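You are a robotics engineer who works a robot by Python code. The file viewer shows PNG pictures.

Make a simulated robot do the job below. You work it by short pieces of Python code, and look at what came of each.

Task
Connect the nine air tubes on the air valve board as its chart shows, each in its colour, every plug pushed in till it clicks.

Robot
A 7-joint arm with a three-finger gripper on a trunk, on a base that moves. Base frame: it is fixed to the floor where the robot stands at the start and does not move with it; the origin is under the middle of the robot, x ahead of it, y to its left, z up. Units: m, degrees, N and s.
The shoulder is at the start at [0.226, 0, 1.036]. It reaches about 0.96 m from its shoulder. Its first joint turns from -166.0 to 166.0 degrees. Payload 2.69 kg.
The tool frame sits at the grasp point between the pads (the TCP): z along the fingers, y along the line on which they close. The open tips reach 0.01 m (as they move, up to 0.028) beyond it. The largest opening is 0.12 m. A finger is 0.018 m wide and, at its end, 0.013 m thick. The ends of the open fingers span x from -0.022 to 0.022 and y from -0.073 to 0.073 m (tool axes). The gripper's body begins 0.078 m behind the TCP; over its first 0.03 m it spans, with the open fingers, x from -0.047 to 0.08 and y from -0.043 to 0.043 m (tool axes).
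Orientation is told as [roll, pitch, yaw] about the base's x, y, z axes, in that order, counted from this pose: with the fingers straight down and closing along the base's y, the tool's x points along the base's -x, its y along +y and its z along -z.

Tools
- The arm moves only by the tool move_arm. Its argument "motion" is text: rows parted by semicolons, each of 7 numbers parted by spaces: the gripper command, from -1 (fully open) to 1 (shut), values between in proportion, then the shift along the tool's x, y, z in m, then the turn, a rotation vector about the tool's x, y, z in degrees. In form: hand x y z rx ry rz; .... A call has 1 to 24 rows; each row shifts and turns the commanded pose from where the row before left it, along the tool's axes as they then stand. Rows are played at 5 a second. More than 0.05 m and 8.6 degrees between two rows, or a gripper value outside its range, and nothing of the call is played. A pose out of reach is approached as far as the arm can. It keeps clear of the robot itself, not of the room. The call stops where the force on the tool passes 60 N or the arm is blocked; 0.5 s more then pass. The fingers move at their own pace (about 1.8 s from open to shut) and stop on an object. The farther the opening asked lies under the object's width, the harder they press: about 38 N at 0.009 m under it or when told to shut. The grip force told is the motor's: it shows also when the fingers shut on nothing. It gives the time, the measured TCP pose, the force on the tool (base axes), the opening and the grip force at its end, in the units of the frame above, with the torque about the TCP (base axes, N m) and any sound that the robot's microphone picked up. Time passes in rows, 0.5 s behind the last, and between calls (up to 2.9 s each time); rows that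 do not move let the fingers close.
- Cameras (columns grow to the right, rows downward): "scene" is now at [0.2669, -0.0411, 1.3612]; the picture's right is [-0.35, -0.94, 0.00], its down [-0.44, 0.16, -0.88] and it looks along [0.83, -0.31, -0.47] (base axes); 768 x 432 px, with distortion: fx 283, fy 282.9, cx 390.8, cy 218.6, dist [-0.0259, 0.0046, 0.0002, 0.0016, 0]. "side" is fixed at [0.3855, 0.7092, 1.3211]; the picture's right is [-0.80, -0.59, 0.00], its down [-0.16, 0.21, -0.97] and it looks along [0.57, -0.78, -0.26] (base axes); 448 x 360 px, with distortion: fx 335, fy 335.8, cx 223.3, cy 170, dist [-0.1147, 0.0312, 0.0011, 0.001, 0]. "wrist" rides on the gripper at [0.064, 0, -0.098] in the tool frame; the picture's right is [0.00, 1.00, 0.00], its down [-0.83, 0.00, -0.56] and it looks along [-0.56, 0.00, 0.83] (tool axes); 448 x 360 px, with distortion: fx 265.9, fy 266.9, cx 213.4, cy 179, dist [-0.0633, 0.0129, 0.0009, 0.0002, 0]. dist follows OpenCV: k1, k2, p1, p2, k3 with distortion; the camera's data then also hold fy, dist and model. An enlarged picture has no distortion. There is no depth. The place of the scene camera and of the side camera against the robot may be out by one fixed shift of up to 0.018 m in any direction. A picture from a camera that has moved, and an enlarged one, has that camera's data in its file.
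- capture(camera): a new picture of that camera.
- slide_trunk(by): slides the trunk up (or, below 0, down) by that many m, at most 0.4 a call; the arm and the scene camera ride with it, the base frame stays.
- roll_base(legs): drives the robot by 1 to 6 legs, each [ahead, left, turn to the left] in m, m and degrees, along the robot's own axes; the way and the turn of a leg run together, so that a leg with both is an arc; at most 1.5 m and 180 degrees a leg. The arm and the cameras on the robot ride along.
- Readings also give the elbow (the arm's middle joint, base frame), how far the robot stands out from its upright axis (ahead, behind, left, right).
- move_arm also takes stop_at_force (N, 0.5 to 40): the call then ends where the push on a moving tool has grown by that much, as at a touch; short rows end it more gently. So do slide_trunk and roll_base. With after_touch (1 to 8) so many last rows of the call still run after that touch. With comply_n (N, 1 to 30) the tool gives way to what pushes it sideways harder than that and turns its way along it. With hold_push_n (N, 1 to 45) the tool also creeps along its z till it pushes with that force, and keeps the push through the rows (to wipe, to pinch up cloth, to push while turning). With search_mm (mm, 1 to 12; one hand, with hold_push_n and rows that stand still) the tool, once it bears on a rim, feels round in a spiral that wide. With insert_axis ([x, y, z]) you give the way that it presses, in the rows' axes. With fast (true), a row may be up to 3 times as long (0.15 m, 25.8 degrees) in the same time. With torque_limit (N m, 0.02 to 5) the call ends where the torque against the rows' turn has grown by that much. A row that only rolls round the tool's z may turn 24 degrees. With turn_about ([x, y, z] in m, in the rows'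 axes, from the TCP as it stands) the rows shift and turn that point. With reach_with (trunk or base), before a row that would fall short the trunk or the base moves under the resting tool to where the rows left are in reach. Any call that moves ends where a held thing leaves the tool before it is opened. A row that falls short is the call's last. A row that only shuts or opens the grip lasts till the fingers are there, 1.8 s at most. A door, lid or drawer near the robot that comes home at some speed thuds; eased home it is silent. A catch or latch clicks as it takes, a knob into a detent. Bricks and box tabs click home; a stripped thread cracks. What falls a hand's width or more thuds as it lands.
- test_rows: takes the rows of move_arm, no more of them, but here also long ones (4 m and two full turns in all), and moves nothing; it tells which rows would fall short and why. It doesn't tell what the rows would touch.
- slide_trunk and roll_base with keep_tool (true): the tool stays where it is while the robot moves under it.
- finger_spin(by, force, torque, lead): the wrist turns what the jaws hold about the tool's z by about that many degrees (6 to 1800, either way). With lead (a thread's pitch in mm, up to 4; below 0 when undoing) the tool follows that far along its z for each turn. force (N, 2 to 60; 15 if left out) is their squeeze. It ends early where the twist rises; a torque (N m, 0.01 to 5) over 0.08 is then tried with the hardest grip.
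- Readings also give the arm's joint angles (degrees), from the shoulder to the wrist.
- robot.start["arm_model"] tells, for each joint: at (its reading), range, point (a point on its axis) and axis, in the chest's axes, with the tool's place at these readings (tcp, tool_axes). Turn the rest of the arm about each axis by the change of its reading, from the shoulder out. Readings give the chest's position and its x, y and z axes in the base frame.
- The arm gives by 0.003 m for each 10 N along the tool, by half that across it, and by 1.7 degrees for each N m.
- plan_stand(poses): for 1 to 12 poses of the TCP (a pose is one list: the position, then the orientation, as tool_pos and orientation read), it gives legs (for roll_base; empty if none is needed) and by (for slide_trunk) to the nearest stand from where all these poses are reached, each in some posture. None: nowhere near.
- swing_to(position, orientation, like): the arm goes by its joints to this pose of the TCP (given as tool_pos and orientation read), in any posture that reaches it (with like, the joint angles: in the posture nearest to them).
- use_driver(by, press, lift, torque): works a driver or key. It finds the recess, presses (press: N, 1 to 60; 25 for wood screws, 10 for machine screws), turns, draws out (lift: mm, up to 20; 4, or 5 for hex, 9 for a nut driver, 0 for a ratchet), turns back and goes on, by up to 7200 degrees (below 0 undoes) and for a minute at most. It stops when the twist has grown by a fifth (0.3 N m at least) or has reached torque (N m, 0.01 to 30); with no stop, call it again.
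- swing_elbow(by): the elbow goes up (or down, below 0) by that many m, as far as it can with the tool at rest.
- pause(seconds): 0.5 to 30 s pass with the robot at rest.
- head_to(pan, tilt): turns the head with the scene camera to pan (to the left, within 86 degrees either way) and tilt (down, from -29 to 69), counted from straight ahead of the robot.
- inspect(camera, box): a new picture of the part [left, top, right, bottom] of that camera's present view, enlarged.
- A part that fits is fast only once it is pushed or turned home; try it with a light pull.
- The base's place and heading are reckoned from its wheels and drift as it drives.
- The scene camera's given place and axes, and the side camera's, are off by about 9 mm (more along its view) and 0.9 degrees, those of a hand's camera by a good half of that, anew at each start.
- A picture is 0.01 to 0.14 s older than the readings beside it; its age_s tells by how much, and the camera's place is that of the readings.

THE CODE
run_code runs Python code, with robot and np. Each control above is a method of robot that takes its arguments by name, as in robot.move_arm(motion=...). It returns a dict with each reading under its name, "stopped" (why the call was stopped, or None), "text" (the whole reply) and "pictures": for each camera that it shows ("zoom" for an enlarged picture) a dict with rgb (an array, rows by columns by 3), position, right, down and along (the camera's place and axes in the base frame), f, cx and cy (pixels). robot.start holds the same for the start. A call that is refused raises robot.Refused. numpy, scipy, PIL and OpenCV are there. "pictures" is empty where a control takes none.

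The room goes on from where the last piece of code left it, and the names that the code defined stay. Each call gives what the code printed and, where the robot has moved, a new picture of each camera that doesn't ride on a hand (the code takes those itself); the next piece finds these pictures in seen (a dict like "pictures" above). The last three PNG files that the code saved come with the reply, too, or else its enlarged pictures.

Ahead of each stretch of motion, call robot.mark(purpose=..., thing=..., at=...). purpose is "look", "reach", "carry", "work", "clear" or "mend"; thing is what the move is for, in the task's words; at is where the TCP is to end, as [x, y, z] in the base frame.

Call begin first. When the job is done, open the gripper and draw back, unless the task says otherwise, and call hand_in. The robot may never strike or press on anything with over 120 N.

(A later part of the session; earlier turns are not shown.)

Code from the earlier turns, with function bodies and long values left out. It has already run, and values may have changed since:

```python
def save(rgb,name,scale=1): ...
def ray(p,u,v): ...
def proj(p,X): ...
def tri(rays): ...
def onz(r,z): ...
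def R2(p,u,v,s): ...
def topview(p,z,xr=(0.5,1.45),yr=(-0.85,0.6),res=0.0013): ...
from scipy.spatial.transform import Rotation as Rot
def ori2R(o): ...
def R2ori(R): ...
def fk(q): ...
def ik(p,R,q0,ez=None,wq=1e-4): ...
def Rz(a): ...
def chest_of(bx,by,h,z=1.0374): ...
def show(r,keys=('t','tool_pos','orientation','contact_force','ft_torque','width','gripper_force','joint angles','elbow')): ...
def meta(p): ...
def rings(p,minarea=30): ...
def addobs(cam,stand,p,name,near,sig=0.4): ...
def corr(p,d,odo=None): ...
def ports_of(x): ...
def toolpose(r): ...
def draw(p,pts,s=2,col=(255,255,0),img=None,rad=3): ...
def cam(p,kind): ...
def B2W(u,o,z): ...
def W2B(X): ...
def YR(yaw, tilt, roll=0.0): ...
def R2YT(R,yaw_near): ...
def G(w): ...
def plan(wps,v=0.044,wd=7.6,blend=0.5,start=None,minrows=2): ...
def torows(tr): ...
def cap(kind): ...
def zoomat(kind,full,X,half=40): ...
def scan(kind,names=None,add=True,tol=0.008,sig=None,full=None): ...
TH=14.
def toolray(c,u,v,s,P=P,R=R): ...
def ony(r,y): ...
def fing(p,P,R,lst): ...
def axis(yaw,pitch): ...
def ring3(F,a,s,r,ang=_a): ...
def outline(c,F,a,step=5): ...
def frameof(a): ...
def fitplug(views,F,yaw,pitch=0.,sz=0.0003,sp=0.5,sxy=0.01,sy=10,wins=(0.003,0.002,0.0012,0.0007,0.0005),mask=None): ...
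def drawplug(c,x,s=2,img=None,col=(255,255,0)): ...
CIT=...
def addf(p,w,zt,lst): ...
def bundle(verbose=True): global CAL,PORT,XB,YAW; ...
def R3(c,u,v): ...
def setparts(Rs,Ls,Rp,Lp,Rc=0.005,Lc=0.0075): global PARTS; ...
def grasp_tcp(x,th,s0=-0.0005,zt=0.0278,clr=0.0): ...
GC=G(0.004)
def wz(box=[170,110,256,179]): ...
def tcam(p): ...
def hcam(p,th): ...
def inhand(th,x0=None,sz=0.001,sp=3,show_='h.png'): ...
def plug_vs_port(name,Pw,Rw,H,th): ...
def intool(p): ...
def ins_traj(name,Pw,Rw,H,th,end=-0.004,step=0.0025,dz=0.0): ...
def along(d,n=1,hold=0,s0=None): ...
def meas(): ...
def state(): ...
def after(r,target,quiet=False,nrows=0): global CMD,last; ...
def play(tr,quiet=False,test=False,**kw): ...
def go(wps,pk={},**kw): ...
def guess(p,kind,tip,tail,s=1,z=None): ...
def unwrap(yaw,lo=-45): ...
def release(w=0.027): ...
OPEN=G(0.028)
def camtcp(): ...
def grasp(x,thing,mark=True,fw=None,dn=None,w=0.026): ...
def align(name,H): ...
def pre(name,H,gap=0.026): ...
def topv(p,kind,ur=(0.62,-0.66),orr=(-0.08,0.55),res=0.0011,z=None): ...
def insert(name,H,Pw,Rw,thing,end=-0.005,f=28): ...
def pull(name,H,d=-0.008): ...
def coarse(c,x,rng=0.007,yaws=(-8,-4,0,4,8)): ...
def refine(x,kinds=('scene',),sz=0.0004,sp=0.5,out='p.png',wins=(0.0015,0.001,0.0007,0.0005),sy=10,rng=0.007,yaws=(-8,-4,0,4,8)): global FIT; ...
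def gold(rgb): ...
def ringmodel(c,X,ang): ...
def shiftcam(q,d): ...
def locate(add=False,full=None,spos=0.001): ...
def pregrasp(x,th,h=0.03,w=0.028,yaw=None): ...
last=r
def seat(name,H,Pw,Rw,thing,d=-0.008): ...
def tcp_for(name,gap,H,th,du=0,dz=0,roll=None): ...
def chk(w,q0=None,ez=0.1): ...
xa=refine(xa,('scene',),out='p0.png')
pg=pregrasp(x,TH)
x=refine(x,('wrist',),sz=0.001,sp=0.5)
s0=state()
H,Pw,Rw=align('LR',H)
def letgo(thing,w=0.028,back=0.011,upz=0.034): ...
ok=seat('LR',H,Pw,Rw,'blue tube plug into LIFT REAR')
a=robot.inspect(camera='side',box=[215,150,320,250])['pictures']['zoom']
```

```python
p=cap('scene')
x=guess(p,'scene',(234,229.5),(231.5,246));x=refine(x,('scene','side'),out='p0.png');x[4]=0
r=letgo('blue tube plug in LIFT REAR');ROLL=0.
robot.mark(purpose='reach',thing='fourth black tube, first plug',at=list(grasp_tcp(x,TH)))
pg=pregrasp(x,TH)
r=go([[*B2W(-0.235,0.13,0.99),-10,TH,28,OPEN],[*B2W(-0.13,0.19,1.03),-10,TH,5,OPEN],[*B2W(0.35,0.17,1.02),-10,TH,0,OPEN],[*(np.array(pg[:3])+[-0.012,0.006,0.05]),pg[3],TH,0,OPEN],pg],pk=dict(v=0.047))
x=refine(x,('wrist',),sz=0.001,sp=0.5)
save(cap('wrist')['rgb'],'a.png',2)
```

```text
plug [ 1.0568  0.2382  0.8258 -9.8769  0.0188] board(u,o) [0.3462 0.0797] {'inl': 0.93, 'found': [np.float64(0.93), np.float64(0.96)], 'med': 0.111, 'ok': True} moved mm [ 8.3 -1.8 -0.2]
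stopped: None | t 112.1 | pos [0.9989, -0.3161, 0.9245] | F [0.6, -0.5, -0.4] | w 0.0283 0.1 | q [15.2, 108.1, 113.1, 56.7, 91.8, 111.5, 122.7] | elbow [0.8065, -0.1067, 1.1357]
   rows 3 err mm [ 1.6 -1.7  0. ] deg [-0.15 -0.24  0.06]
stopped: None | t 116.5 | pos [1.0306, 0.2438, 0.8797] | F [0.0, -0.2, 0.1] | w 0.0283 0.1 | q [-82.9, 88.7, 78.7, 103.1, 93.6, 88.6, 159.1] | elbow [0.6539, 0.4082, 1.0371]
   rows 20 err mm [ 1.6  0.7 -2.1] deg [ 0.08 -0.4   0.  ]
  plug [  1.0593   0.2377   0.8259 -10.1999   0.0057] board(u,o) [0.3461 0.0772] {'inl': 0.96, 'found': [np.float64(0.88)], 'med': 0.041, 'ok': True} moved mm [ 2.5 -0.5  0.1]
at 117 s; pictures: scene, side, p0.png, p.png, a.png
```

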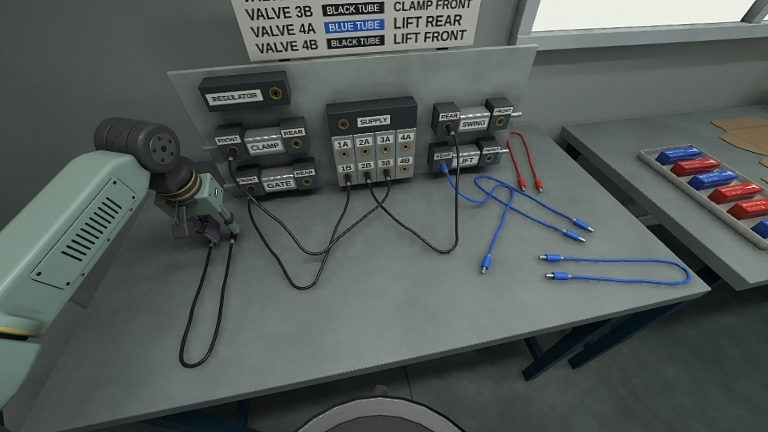

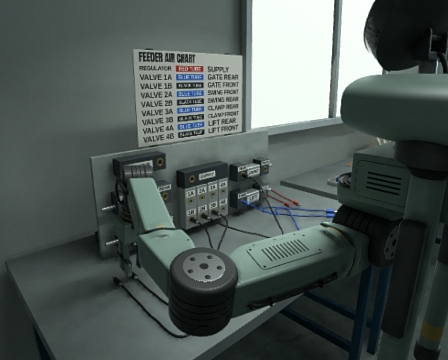

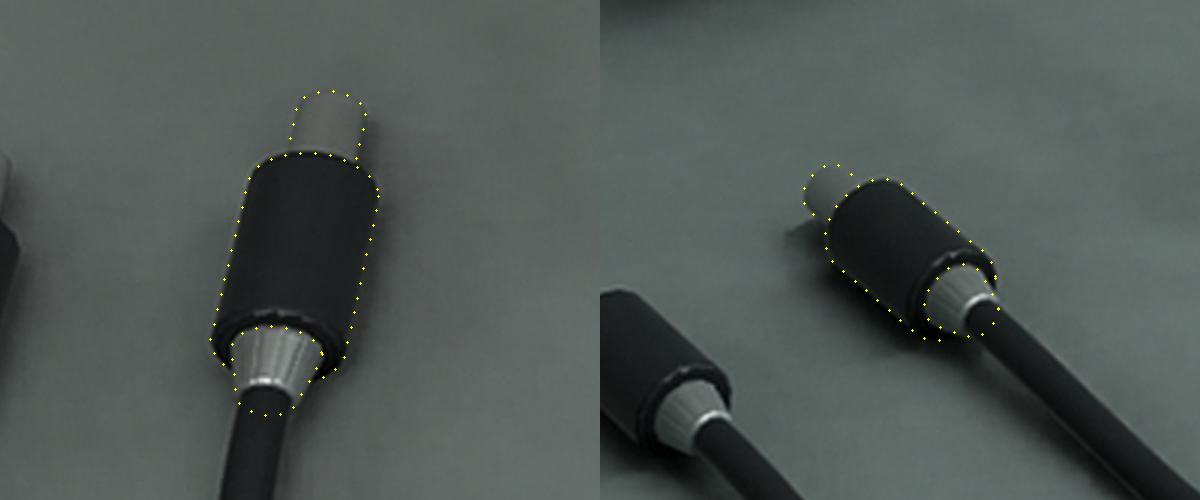

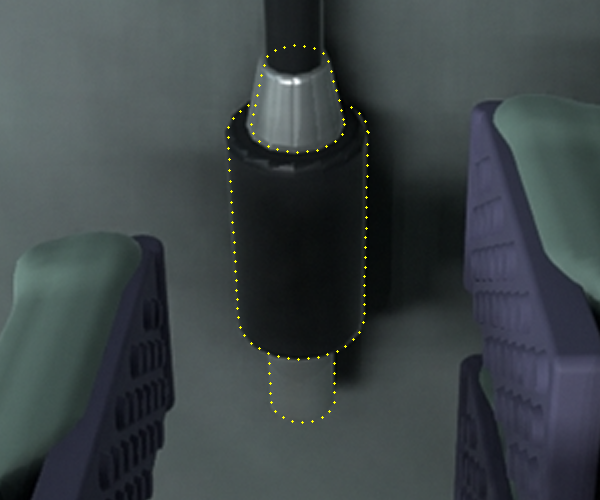

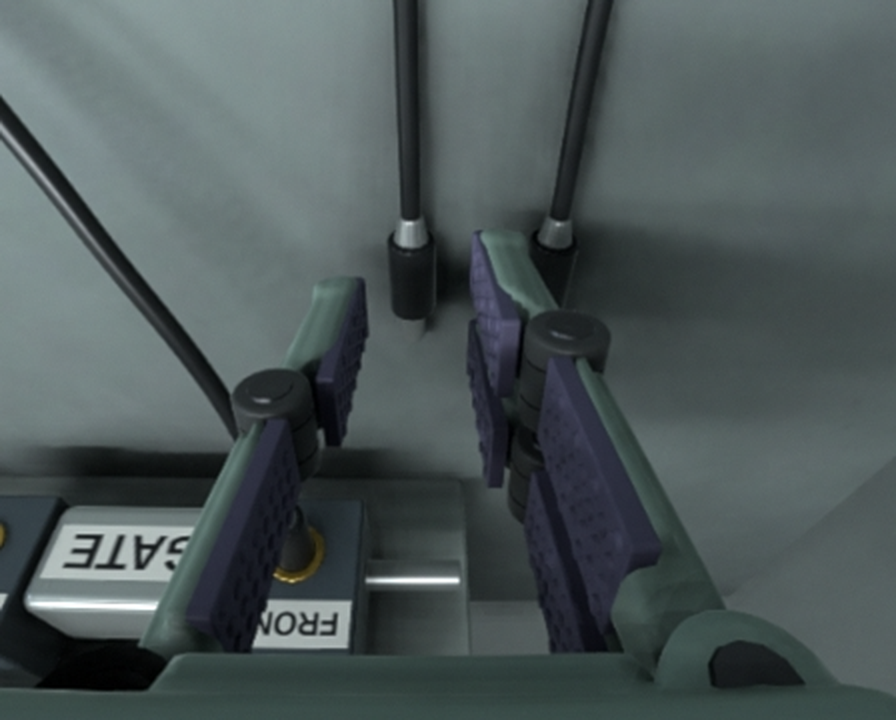

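```python
x[4]=0
H=grasp(x,'fourth black tube, first plug')
assert 0.0125<last['width']<0.016
robot.mark(purpose='carry',thing='black tube plug to VALVE 4B',at=list(pre('4B',H,0)[:3]))
s0=state()
r=go([[*B2W(0.35,0.125,0.93),-10,TH,0,GC],[*B2W(0.28,0.19,1.0),-22,TH,0,GC],[*B2W(-0.03,0.19,0.98),-22,TH,0,GC],[*B2W(-0.07,0.105,0.912),-10,TH,0,GC],pre('4B',H)],pk=dict(v=0.038))
H,Pw,Rw=align('4B',H)
```

```text
cam-implied minus cmd mm [ 0.4  1.7 -0.9]
stopped: None | t 118.6 | pos [1.03, 0.241, 0.8539] | F [0.2, 1.1, 0.2] | w 0.0142 32.6 | q [-83.3, 86.7, 81.0, 104.2, 96.0, 86.2, 159.1] | elbow [0.6521, 0.4069, 1.0215]
   > mean force: [0.31, -0.01, -0.11]
   rows 6 err mm [-1.4 -1.7  2. ] deg [-0.1  0.3  0. ]
  in hand [ 0.0266 -0.0003 -0.0263 -0.6045 -0.7428] {'inl': 0.9, 'found': [np.float64(0.67)], 'med': 0.074}
stopped: None | t 122.8 | pos [1.0061, -0.1811, 0.9055] | F [0.7, 0.1, 0.1] | w 0.0142 32.6 | q [-33.6, 105.3, 88.6, 101.2, 87.9, 83.1, 110.5] | elbow [0.8436, 0.1712, 1.1353]
   rows 19 err mm [-3.9 -2.9  0.8] deg [-0.53  0.2  -0.19]
  in hand [ 0.027  -0.0003 -0.0266 -0.4505 -0.6434] {'inl': 0.95, 'found': [np.float64(0.68)], 'med': 0.074}
  rings {'2A': 44, '4A': 60, '1B': 44, '2B': 44, '3B': 7, '4B': 36, 'LR': 43} cam corr mm [ 0.7  0.7 -0.7] deg [-0.03  0.12  0.02] med res mm 0.108 | true-read mm [-0.1  0.8  0.2]
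  4B: front (u,o,z) mm [-3.  29.   0.8] tip [-3.1 15.   0.7] yaw,pitch off [-0.2 -0.4]
at 123 s; pictures: scene, side, h.png
```

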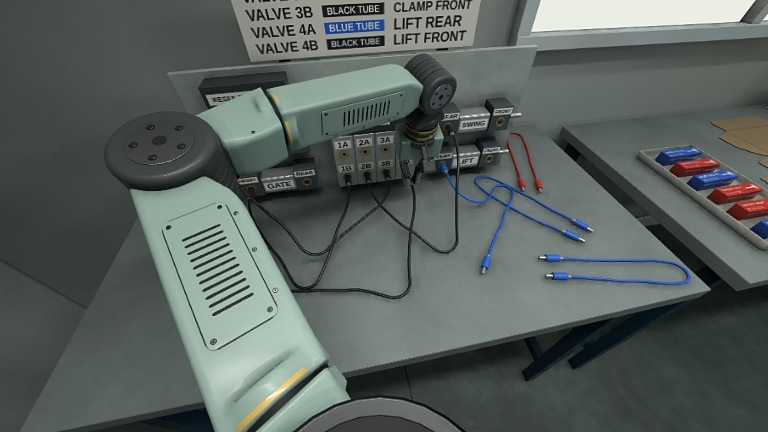

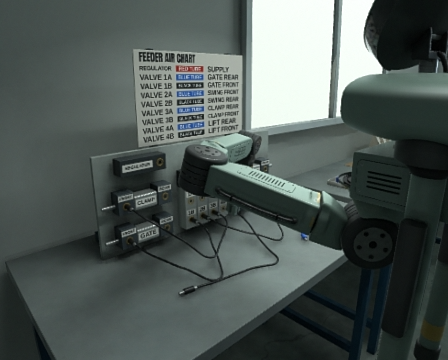

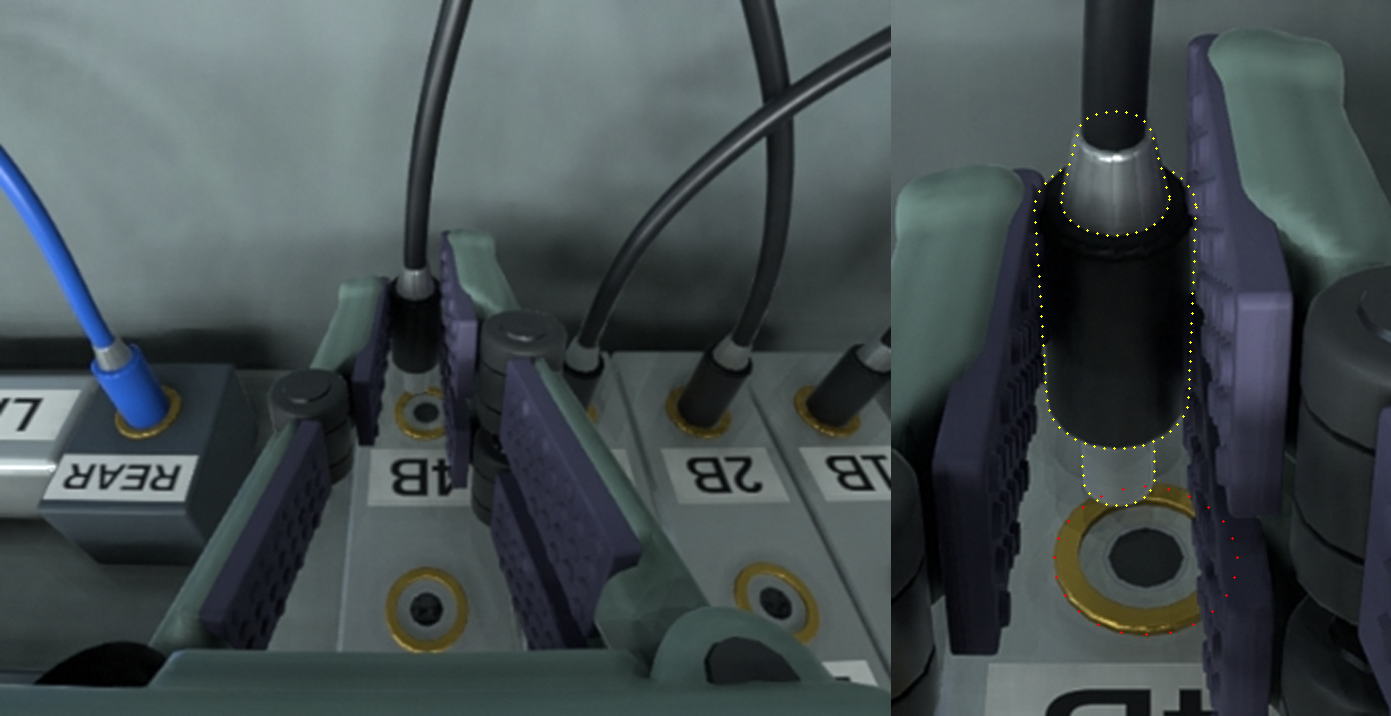

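```python
ok=seat('4B',H,Pw,Rw,'black tube plug into VALVE 4B');print(ok)
save(np.vstack([topv(cap('scene'),'scene',orr=(-0.05,0.45)),topv(cap('side'),'side',orr=(0.0,0.45))]),'c.png')
```

```text
stopped: None | t 126.0 | pos [1.0343, -0.1828, 0.9071] | F [-20.7, 3.6, 1.1] | w 0.0139 32.6 | q [-31.0, 104.5, 89.5, 93.6, 86.8, 83.9, 115.6] | elbow [0.8511, 0.1602, 1.1311]
   > heard: snap
   rows 10 err mm [-5.8  0.7  2.1] deg [-0.05 -1.3  -0.1 ]
stopped: None | t 126.8 | pos [1.0348, -0.1833, 0.9046] | F [-1.6, -3.8, 1.1] | w 0.0139 32.7 | q [-31.7, 104.7, 89.4, 95.1, 87.8, 83.1, 114.7] | elbow [0.8486, 0.1646, 1.1324]
   > mean force: [-1.61, -3.25, 1.3]
   rows 4 err mm [ 2.6 -1.2 -0.4] deg [-0.27 -0.1  -0.19]
  rings {'2A': 60, '4A': 60, '1B': 33, '2B': 44, '3B': 22, '4B': 17, 'LR': 44} cam corr mm [-1.   0.3 -0.3] deg [ 0.05  0.09 -0.04] med res mm 0.095 | true-read mm [-0.3  0.9  1.3]
  4B: front (u,o,z) mm [0.  0.8 0.8] tip [  0.  -13.2   0.6] yaw,pitch off [ 0.  -0.8]
True
at 127 s; pictures: scene, side, h.png, c.png
```

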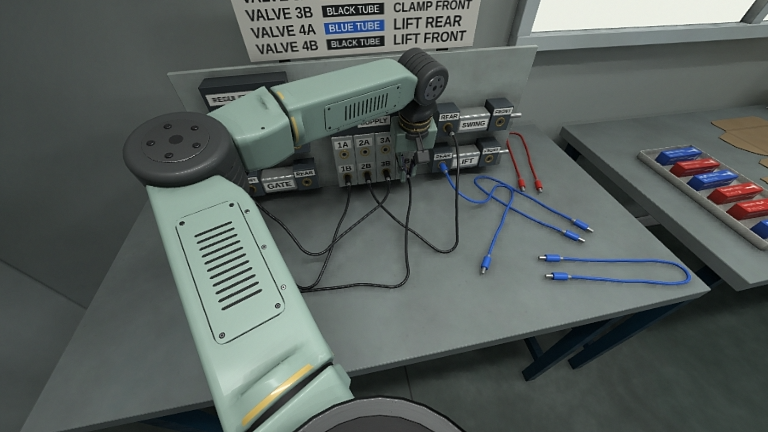

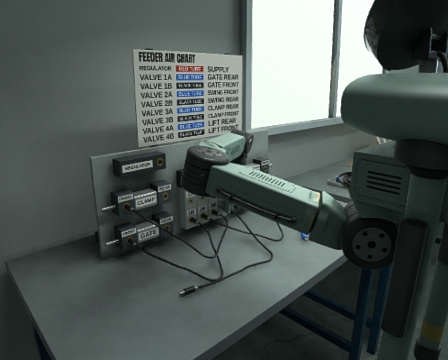

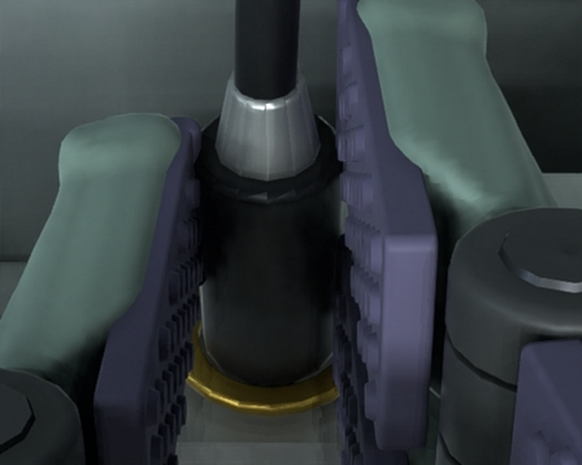

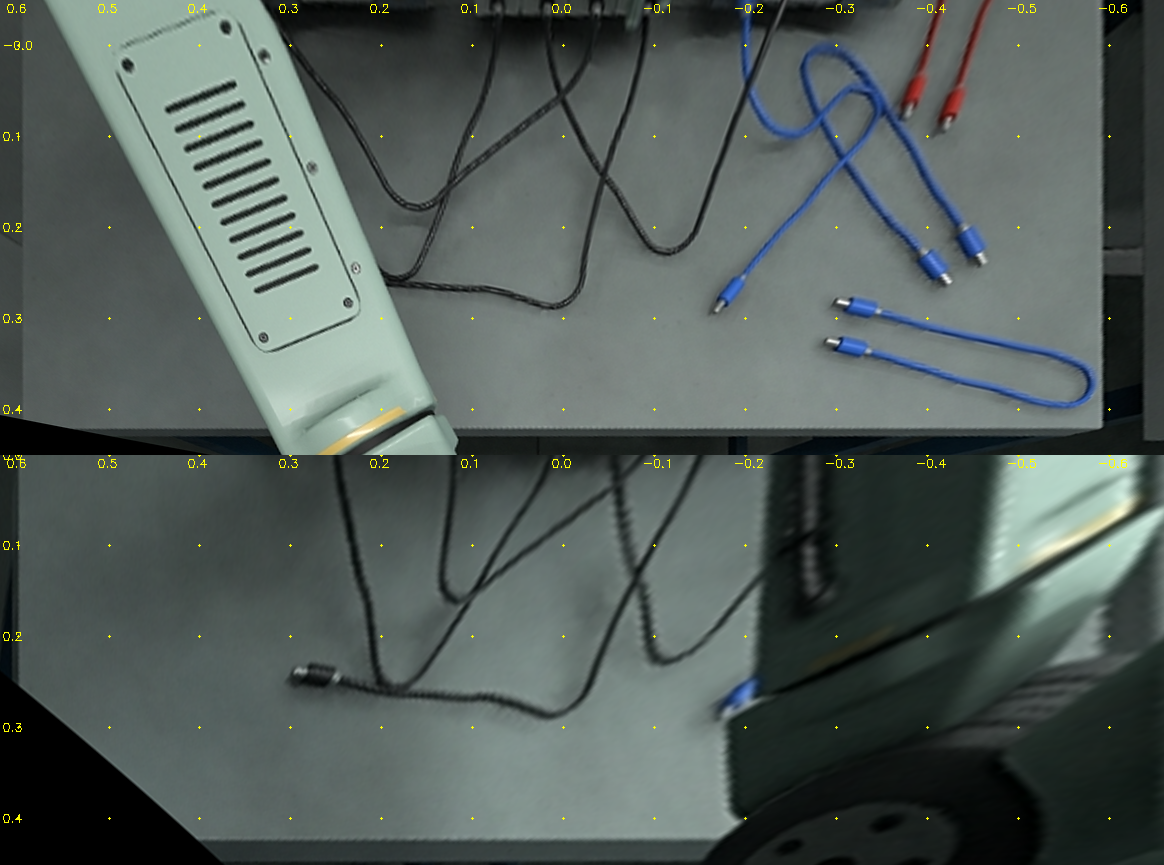

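```python
o=pull('4B',H,-0.0025)
assert o[0][1]<0.0015
p=cap('scene')
x=guess(p,'scene',(481.5,274),(489.5,254));x=refine(x,('scene',),out='p0.png');x[4]=0
r=letgo('black tube plug in VALVE 4B')
robot.mark(purpose='reach',thing='first blue tube, second plug',at=list(grasp_tcp(x,TH)))
pg=pregrasp(x,TH)
r=go([[*B2W(-0.075,0.16,0.99),5,TH,0,OPEN],[*B2W(-0.17,0.26,0.975),100,TH,0,OPEN],pg],pk=dict(wd=8.3))
x=refine(x,('wrist',),sz=0.001,sp=0.5)
save(cap('wrist')['rgb'],'a.png',2)
```

```text
stopped: None | t 127.7 | pos [1.0346, -0.1833, 0.9044] | F [3.6, -2.8, 1.5] | w 0.0139 32.5 | q [-31.9, 104.7, 89.4, 95.5, 88.1, 82.8, 114.4] | elbow [0.8504, 0.1625, 1.1314]
   > mean force: [3.53, -3.5, 1.91]
   rows 4 err mm [ 4.8 -1.7 -0.6] deg [-0.1   0.2  -0.29]
  rings {'2A': 60, '4A': 60, '1B': 33, '2B': 44, '3B': 22, '4B': 18, 'LR': 43} cam corr mm [ 0.3  1.6 -0.6] deg [ 0.11  0.05 -0.05] med res mm 0.098 | true-read mm [-0.3  0.9  1.3]
  4B: front (u,o,z) mm [-0.   0.8  0.8] tip [  0.  -13.2   0.6] yaw,pitch off [ 0.1 -0.5]
  plug [  0.7637  -0.2364   0.826  130.9983  -0.1076] board(u,o) [-0.1726  0.2848] {'inl': 0.97, 'found': [np.float64(1.0)], 'med': 0.081, 'ok': True} moved mm [-0.8  0.4  0. ]
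stopped: None | t 128.7 | pos [1.0243, -0.1789, 0.9405] | F [0.7, 0.1, -0.5] | w 0.0283 0.1 | q [-32.7, 107.5, 86.6, 95.9, 85.0, 85.8, 114.6] | elbow [0.8421, 0.1688, 1.149]
   rows 3 err mm [3.9 1.1 1.5] deg [-0.18 -0.1   0.19]
stopped: None | t 133.1 | pos [0.7801, -0.2605, 0.8809] | F [-0.1, 0.7, 0.7] | w 0.0283 0.0 | q [-13.5, 107.8, 93.0, 105.3, 62.2, 91.3, -51.6] | elbow [0.8533, 0.0542, 1.1469]
   rows 20 err mm [-2.2 -2.7 -1.1] deg [0.13 0.2  0.1 ]
  plug [  0.7645  -0.2389   0.8261 130.8531   0.005 ] board(u,o) [-0.1749  0.2837] {'inl': 0.94, 'found': [np.float64(0.96)], 'med': 0.037, 'ok': True} moved mm [ 0.7 -2.5  0.1]
at 133 s; pictures: scene, side, p0.png, p.png, a.png
```

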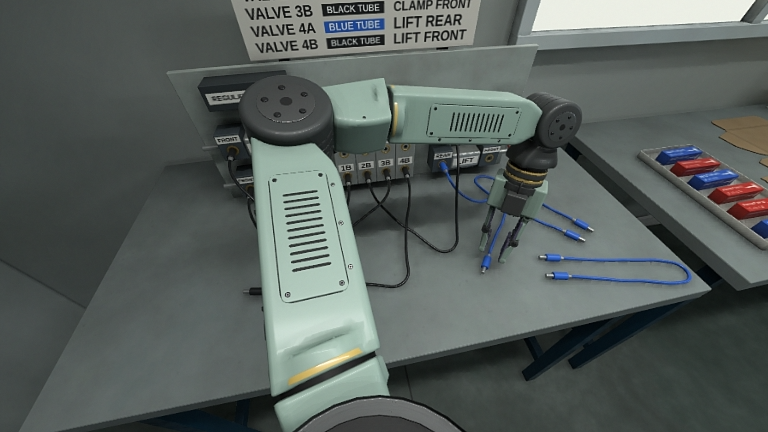

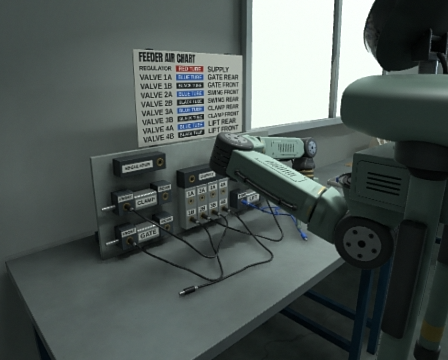

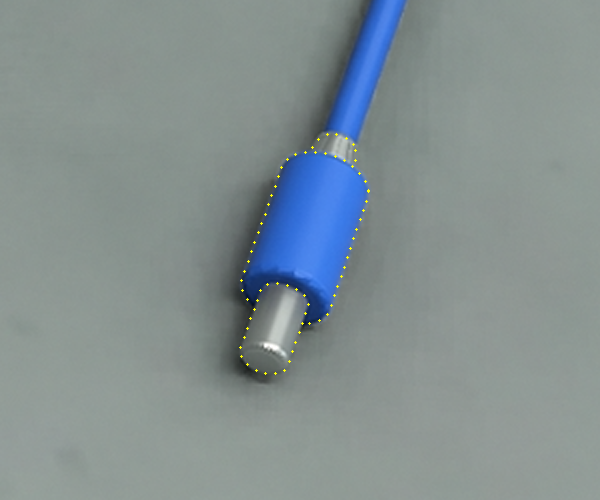

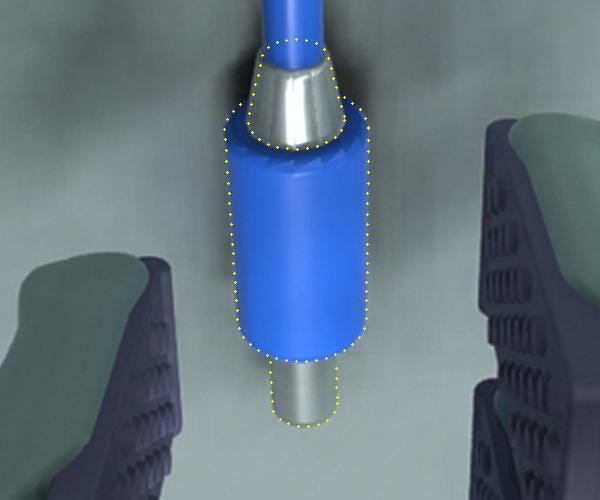

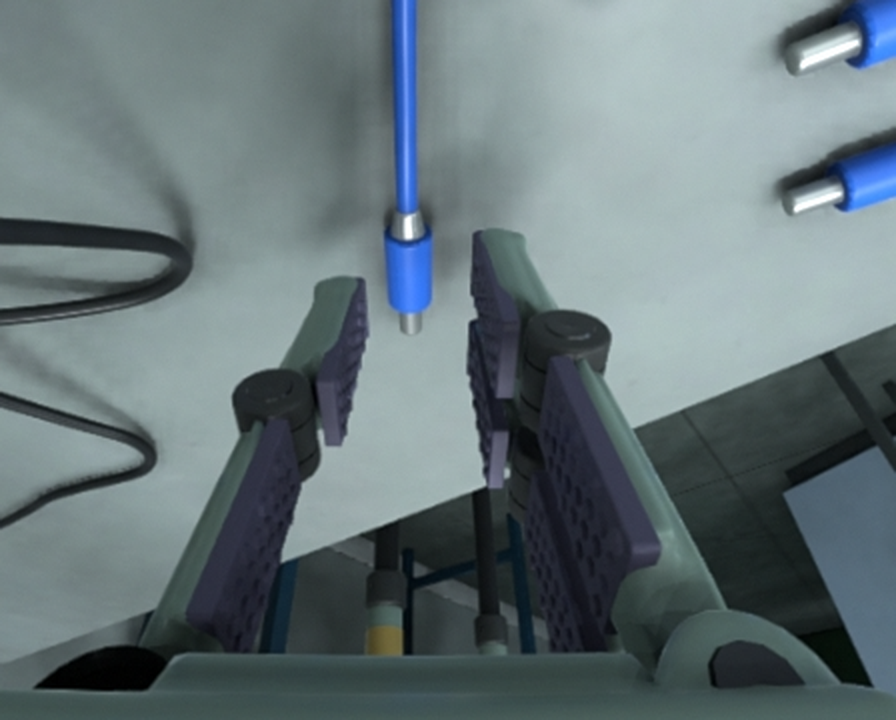

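```python
FW=0.0287
x[4]=0
H=grasp(x,'first blue tube, second plug')
assert 0.0125<last['width']<0.016
robot.mark(purpose='carry',thing='blue tube plug to VALVE 4A',at=list(pre('4A',H,0)[:3]))
s0=state()
r=go([[*(s0[:3]+[0.0,0.0,0.06]),s0[3]-8,TH,0,GC],[*B2W(-0.125,0.24,0.975),70,TH,0,GC],[*B2W(-0.072,0.125,0.973),0,TH,0,GC],pre('4A',H)],pk=dict(v=0.036,wd=8.0))
H,Pw,Rw=align('4A',H)
```

```text
cam-implied minus cmd mm [-0.3 -3.6  0. ]
stopped: None | t 135.2 | pos [0.7838, -0.2567, 0.8522] | F [0.3, -0.6, 1.2] | w 0.0139 33.3 | q [-13.8, 106.0, 95.5, 106.7, 65.3, 88.6, -51.7] | elbow [0.856, 0.0561, 1.1313]
   > mean force: [0.06, -0.15, 1.84]
   rows 6 err mm [0.6 3.9 0.1] deg [ 0.07 -0.5   0.1 ]
  in hand [ 0.0276 -0.0003 -0.0258 -0.5239  0.3736] {'inl': 0.87, 'found': [np.float64(0.66)], 'med': 0.073}
stopped: None | t 139.9 | pos [1.0102, -0.175, 0.9676] | F [0.1, -1.3, -1.0] | w 0.0144 33.1 | q [-32.4, 101.5, 76.6, 97.3, 89.8, 96.4, 113.0] | elbow [0.8492, 0.1708, 1.1162]
   rows 21 err mm [ 1.2  3.  -1.5] deg [0.15 0.   0.19]
  in hand [ 0.0274 -0.     -0.0256  0.545   0.2848] {'inl': 0.89, 'found': [np.float64(0.67)], 'med': 0.073}
  rings {'1A': 60, '2A': 60, '4A': 40, '1B': 44, '2B': 44, '3B': 21, 'LR': 43, 'SR': 43} cam corr mm [-0.  -0.7 -0.8] deg [-0.07 -0.08  0.01] med res mm 0.098 | true-read mm [-0.7  0.6  0.6]
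  4A: front (u,o,z) mm [ 4.1 26.3 -0.7] tip [ 4.5 12.3 -0.6] yaw,pitch off [1.5 0.4]
at 140 s; pictures: scene, side, h.png
```

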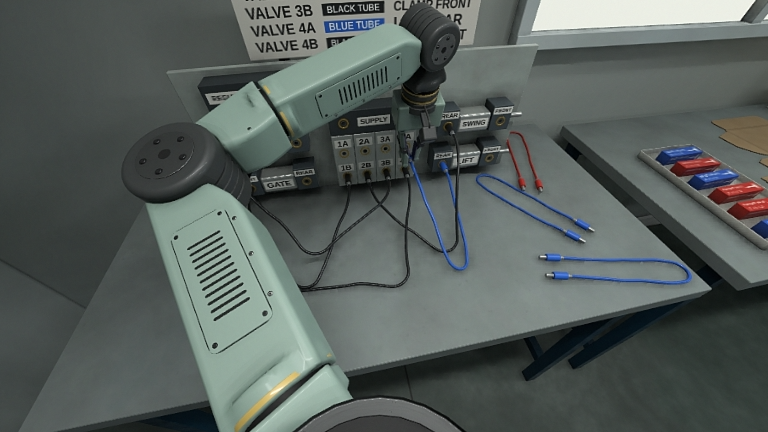

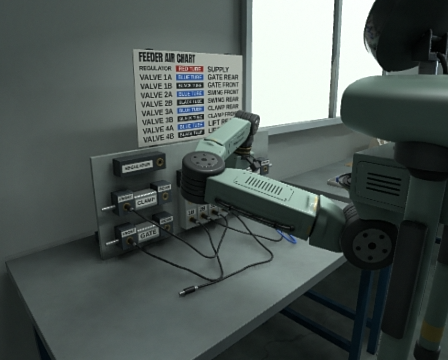

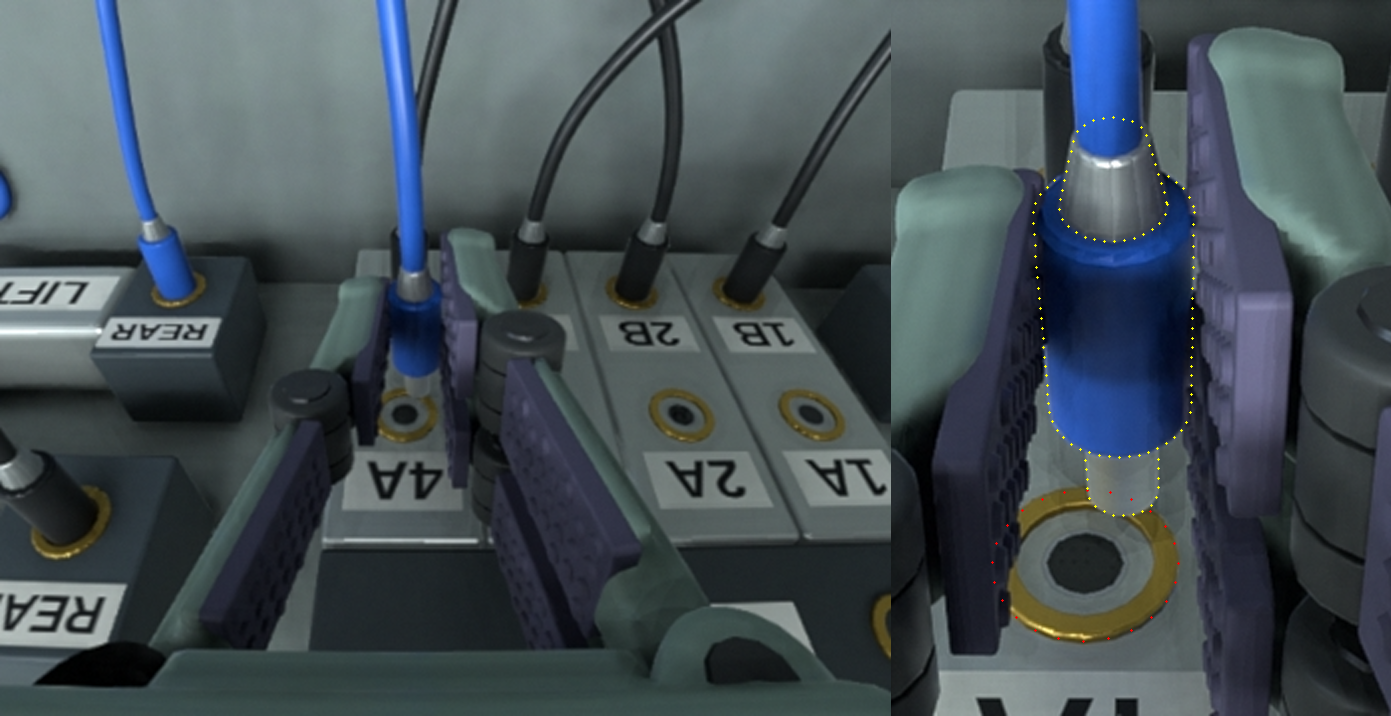

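```python
print(np.mean(CIT,0),np.std(CIT,0))
ok=seat('4A',H,Pw,Rw,'blue tube plug into VALVE 4A',d=-0.009);print(ok)
```

```text
[ 0.064  -0.0007 -0.0969] [0.0009 0.0007 0.0013]
stopped: None | t 142.1 | pos [1.0343, -0.1827, 0.97] | F [-16.9, 9.2, -0.3] | w 0.0144 32.4 | q [-29.2, 101.8, 77.8, 90.1, 90.0, 96.4, 118.2] | elbow [0.8533, 0.1525, 1.1176]
   > heard: snap
   rows 10 err mm [-5.5  0.5  1.1] deg [ 0.21 -0.8   0.58]
stopped: None | t 143.0 | pos [1.0339, -0.1843, 0.97] | F [6.0, 1.8, 1.2] | w 0.0144 32.6 | q [-30.2, 101.8, 77.6, 92.1, 90.9, 95.4, 117.3] | elbow [0.8535, 0.1543, 1.1162]
   > mean force: [6.17, 0.9, 0.31]
   rows 4 err mm [ 3.  -2.6  1.1] deg [0.04 0.6  0.29]
  rings {'1A': 41, '2A': 60, '3A': 34, '4A': 18, '1B': 44, '2B': 44, '3B': 44, '4B': 28, 'LR': 43, 'SR': 40} cam corr mm [-0.4 -0.6 -1. ] deg [-0.02 -0.13  0.05] med res mm 0.089 | true-read mm [ 0.   1.8 -1. ]
  4A: front (u,o,z) mm [-0.1  0.6  0.4] tip [ -0.  -13.4   0.6] yaw,pitch off [0.2 0.9]
True
at 143 s; pictures: scene, side, h.png
```

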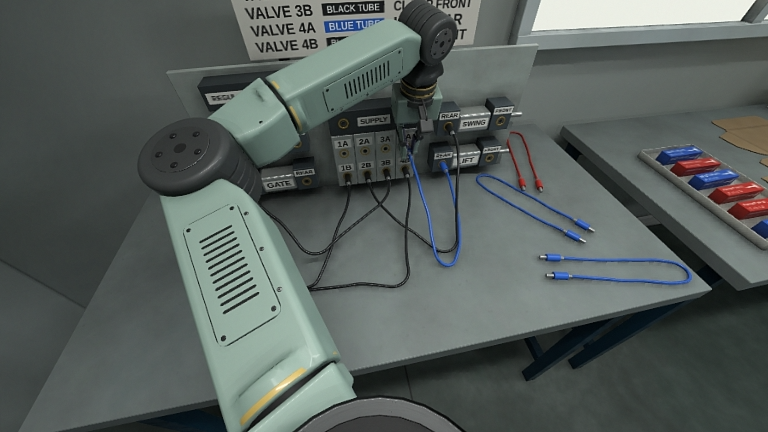

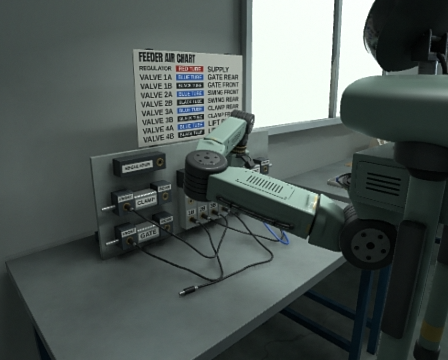

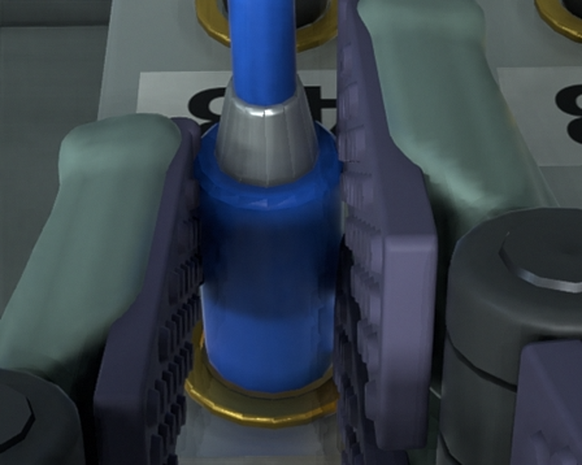

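```python
p=cap('side')
x=guess(p,'side',(179,294),(198,287));x=refine(x,('side',),sz=0.0005,sp=1,out='p0.png',yaws=(-12,-8,-4,0,4,8,12));x[4]=0
r=letgo('blue tube plug in VALVE 4A')
robot.mark(purpose='reach',thing='fourth black tube, second plug',at=list(grasp_tcp(x,TH)))
pg=pregrasp(x,TH)
r=go([[*B2W(-0.03,0.15,1.015),0,TH,0,OPEN],[*(np.array(pg[:3])+[0.0,-0.025,0.065]),pg[3]-10,TH,0,OPEN],pg])
x=refine(x,('wrist',),sz=0.001,sp=2)
save(cap('wrist')['rgb'],'a.png',2)
```

```text
plug [ 0.8832  0.2102  0.826  68.9238  0.0258] board(u,o) [0.2881 0.2457] {'inl': 0.76, 'found': [np.float64(0.97)], 'med': 0.109, 'ok': False} moved mm [ 0.8  1.2 -0. ]
stopped: None | t 144.0 | pos [1.0207, -0.1834, 1.0029] | F [0.1, -0.5, -0.6] | w 0.0285 0.1 | q [-30.3, 104.3, 74.9, 91.7, 87.6, 97.9, 117.5] | elbow [0.8485, 0.1565, 1.1353]
   rows 3 err mm [-0.9 -3.4 -0. ] deg [-0.48  0.1  -0.19]
stopped: None | t 147.2 | pos [0.8743, 0.1848, 0.883] | F [0.3, 0.2, -0.1] | w 0.0285 0.1 | q [-88.2, 102.6, 82.1, 132.4, 87.1, 95.3, 56.2] | elbow [0.6198, 0.4073, 1.1192]
   rows 14 err mm [1.4 1.3 1. ] deg [-0.35  0.1   0.29]
  plug [ 0.884   0.2098  0.8256 69.3648  0.1858] board(u,o) [0.2879 0.2448] {'inl': 0.84, 'found': [np.float64(0.95)], 'med': 0.09, 'ok': True} moved mm [ 0.8 -0.4 -0.4]
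at 147 s; pictures: scene, side, p0.png, p.png, a.png
```

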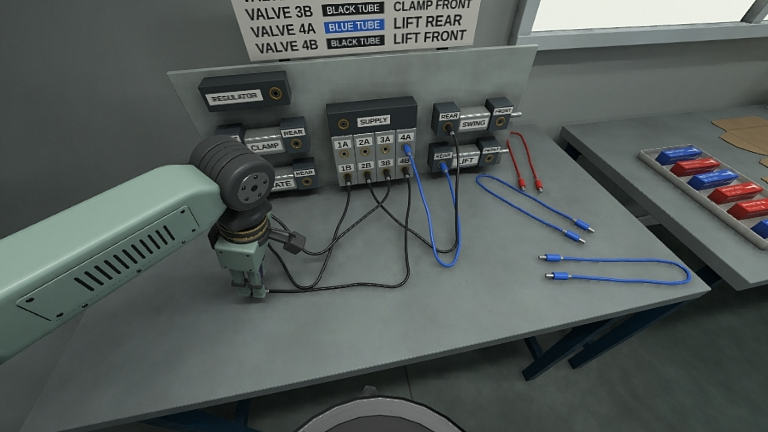

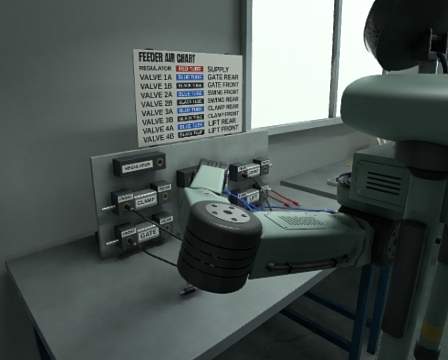

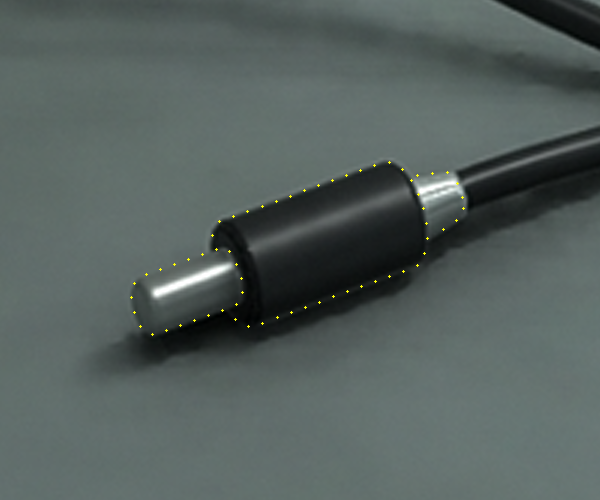

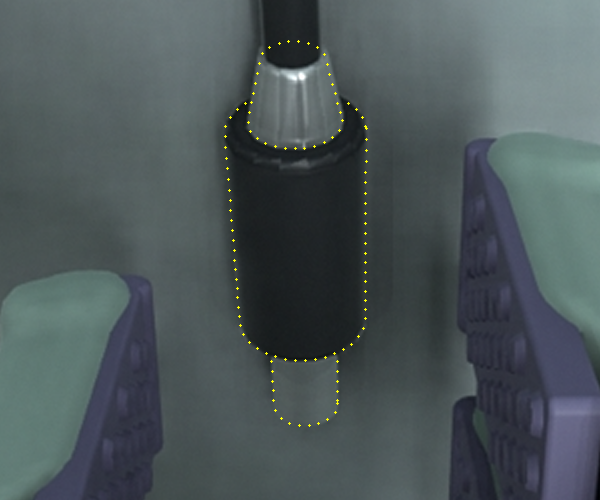

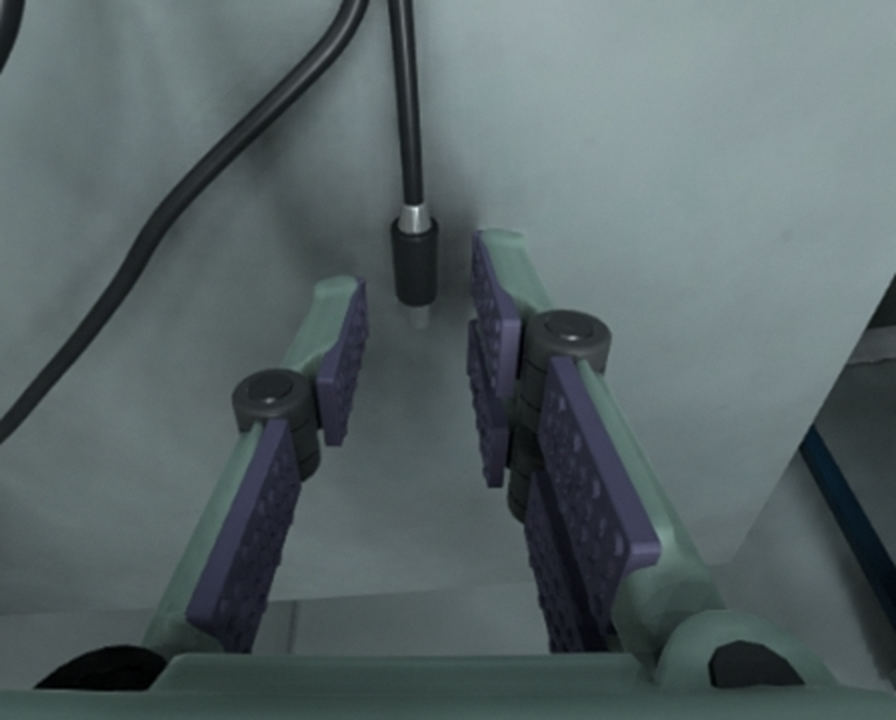

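```python
x[4]=0
H=grasp(x,'fourth black tube, second plug')
assert 0.0125<last['width']<0.016
robot.mark(purpose='carry',thing='black tube plug to LIFT FRONT',at=list(pre('LF',H,0)[:3]))
s0=state()
r=go([[*(s0[:3]+[0.0,0.0,0.07]),s0[3]-10,TH,0,GC],[*B2W(0.14,0.21,1.02),0,TH,0,GC],[*B2W(-0.22,0.19,1.02),-28,TH,0,GC],[*B2W(-0.298,0.12,0.915),-12,TH,0,GC],pre('LF',H)],pk=dict(v=0.04,wd=8.0))
H,Pw,Rw=align('LF',H)
```

```text
cam-implied minus cmd mm [-0.7 -0.4  1.4]
stopped: None | t 149.2 | pos [0.8747, 0.1826, 0.8517] | F [-1.9, 0.7, 2.9] | w 0.0143 34.3 | q [-87.1, 100.9, 87.1, 133.0, 91.2, 93.4, 53.7] | elbow [0.6285, 0.4084, 1.1073]
   > mean force: [-1.18, 0.81, 4.69]
   rows 6 err mm [ 0.8 -0.4  0.1] deg [0.26 0.2  0.48]
  in hand [ 0.0291 -0.0011 -0.026  -2.4029 -0.3696] {'inl': 0.89, 'found': [np.float64(0.67)], 'med': 0.064}
stopped: None | t 154.4 | pos [0.9678, -0.4022, 0.9053] | F [-0.2, 0.6, -0.1] | w 0.0143 33.9 | q [2.4, 104.0, 94.5, 71.7, 88.9, 87.0, 103.0] | elbow [0.8412, -0.039, 1.1227]
   rows 24 err mm [0.4 0.2 0.9] deg [-0.05  0.    0.1 ]
  in hand [ 0.0292 -0.0011 -0.0258 -2.3942 -0.1296] {'inl': 0.94, 'found': [np.float64(0.68)], 'med': 0.069}
  rings {'LR': 44, 'LF': 50} cam corr mm [ 1.1  0.  -1.2] deg [ 0.05 -0.01 -0.05] med res mm 0.105 | true-read mm [ 0.5 -0.3 -0.2]
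  LF: front (u,o,z) mm [ 0.1 25.   0.9] tip [ 0.2 11.   0.9] yaw,pitch off [ 0.2 -0.1]
at 155 s; pictures: scene, side, h.png
```

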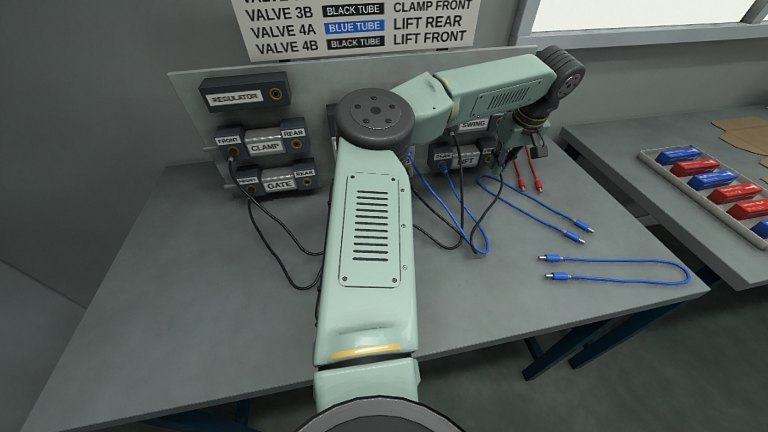

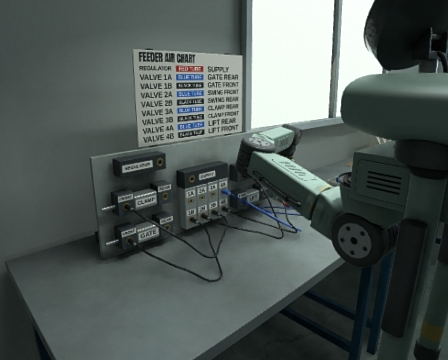

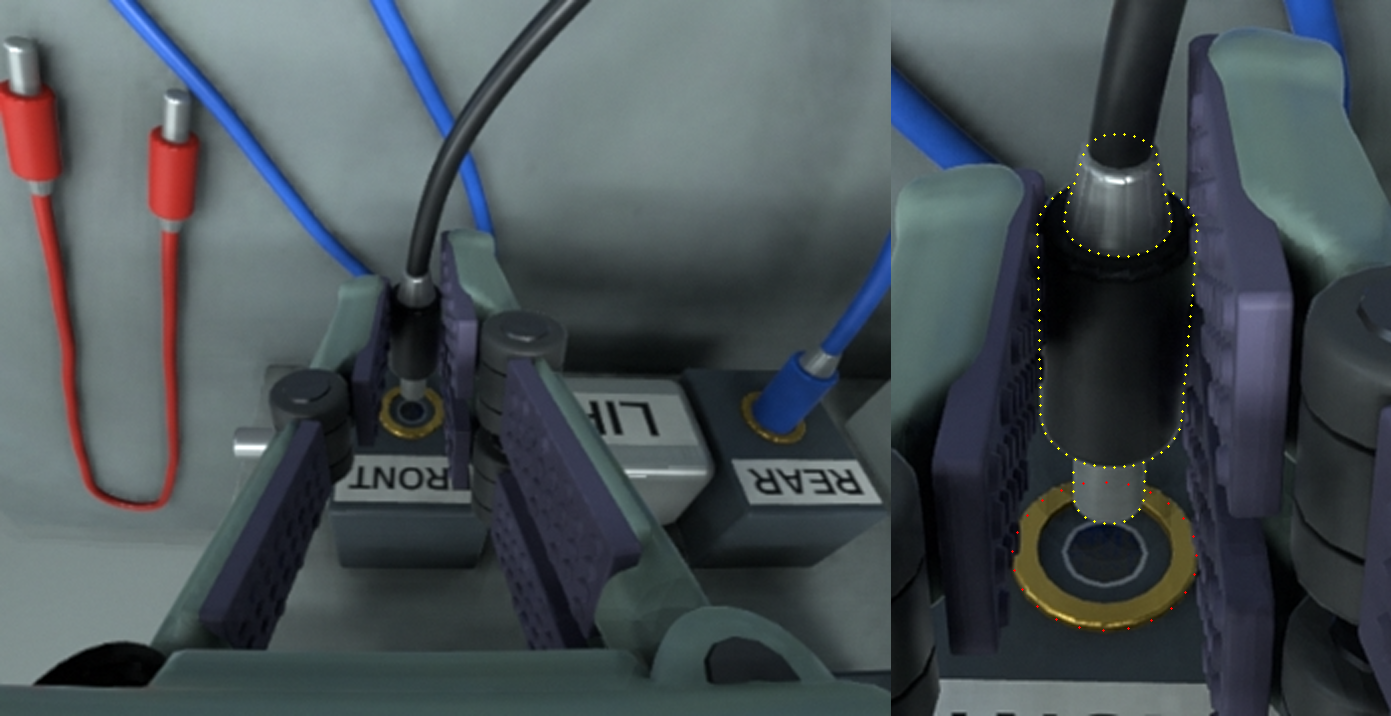

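```python
ok=seat('LF',H,Pw,Rw,'black tube plug into LIFT FRONT',d=-0.0088);print(ok)
a=robot.inspect(camera='scene',box=[400,110,720,300])['pictures']['zoom'];save(a['rgb'],'a.png',1.6)
```

```text
stopped: None | t 156.9 | pos [0.993, -0.4075, 0.9049] | F [-14.1, 6.6, 3.1] | w 0.0143 33.6 | q [4.8, 103.0, 95.1, 64.0, 88.8, 87.2, 108.3] | elbow [0.8365, -0.055, 1.1164]
   > heard: snap
   rows 10 err mm [-4.9  0.4  0.6] deg [-0.1  -0.7   0.29]
stopped: None | t 157.8 | pos [0.9926, -0.4079, 0.9047] | F [6.4, -2.2, 1.4] | w 0.0143 33.8 | q [3.8, 103.4, 95.1, 66.4, 89.6, 86.2, 106.8] | elbow [0.841, -0.0482, 1.1197]
   > mean force: [5.67, -2.67, 1.32]
   rows 4 err mm [ 3.4 -1.6  0.4] deg [-0.25  0.6  -0.29]
  rings {'LR': 44, 'LF': 18} cam corr mm [ 0.9  1.4 -0. ] deg [ 0.02 -0.02  0.02] med res mm 0.067 | true-read mm [-0.   1.2 -0.8]
  LF: front (u,o,z) mm [ 0.1  0.1 -0.1] tip [  0.1 -13.9   0.1] yaw,pitch off [0.1 0.5]
True
at 158 s; pictures: scene, side, h.png, a.png
```

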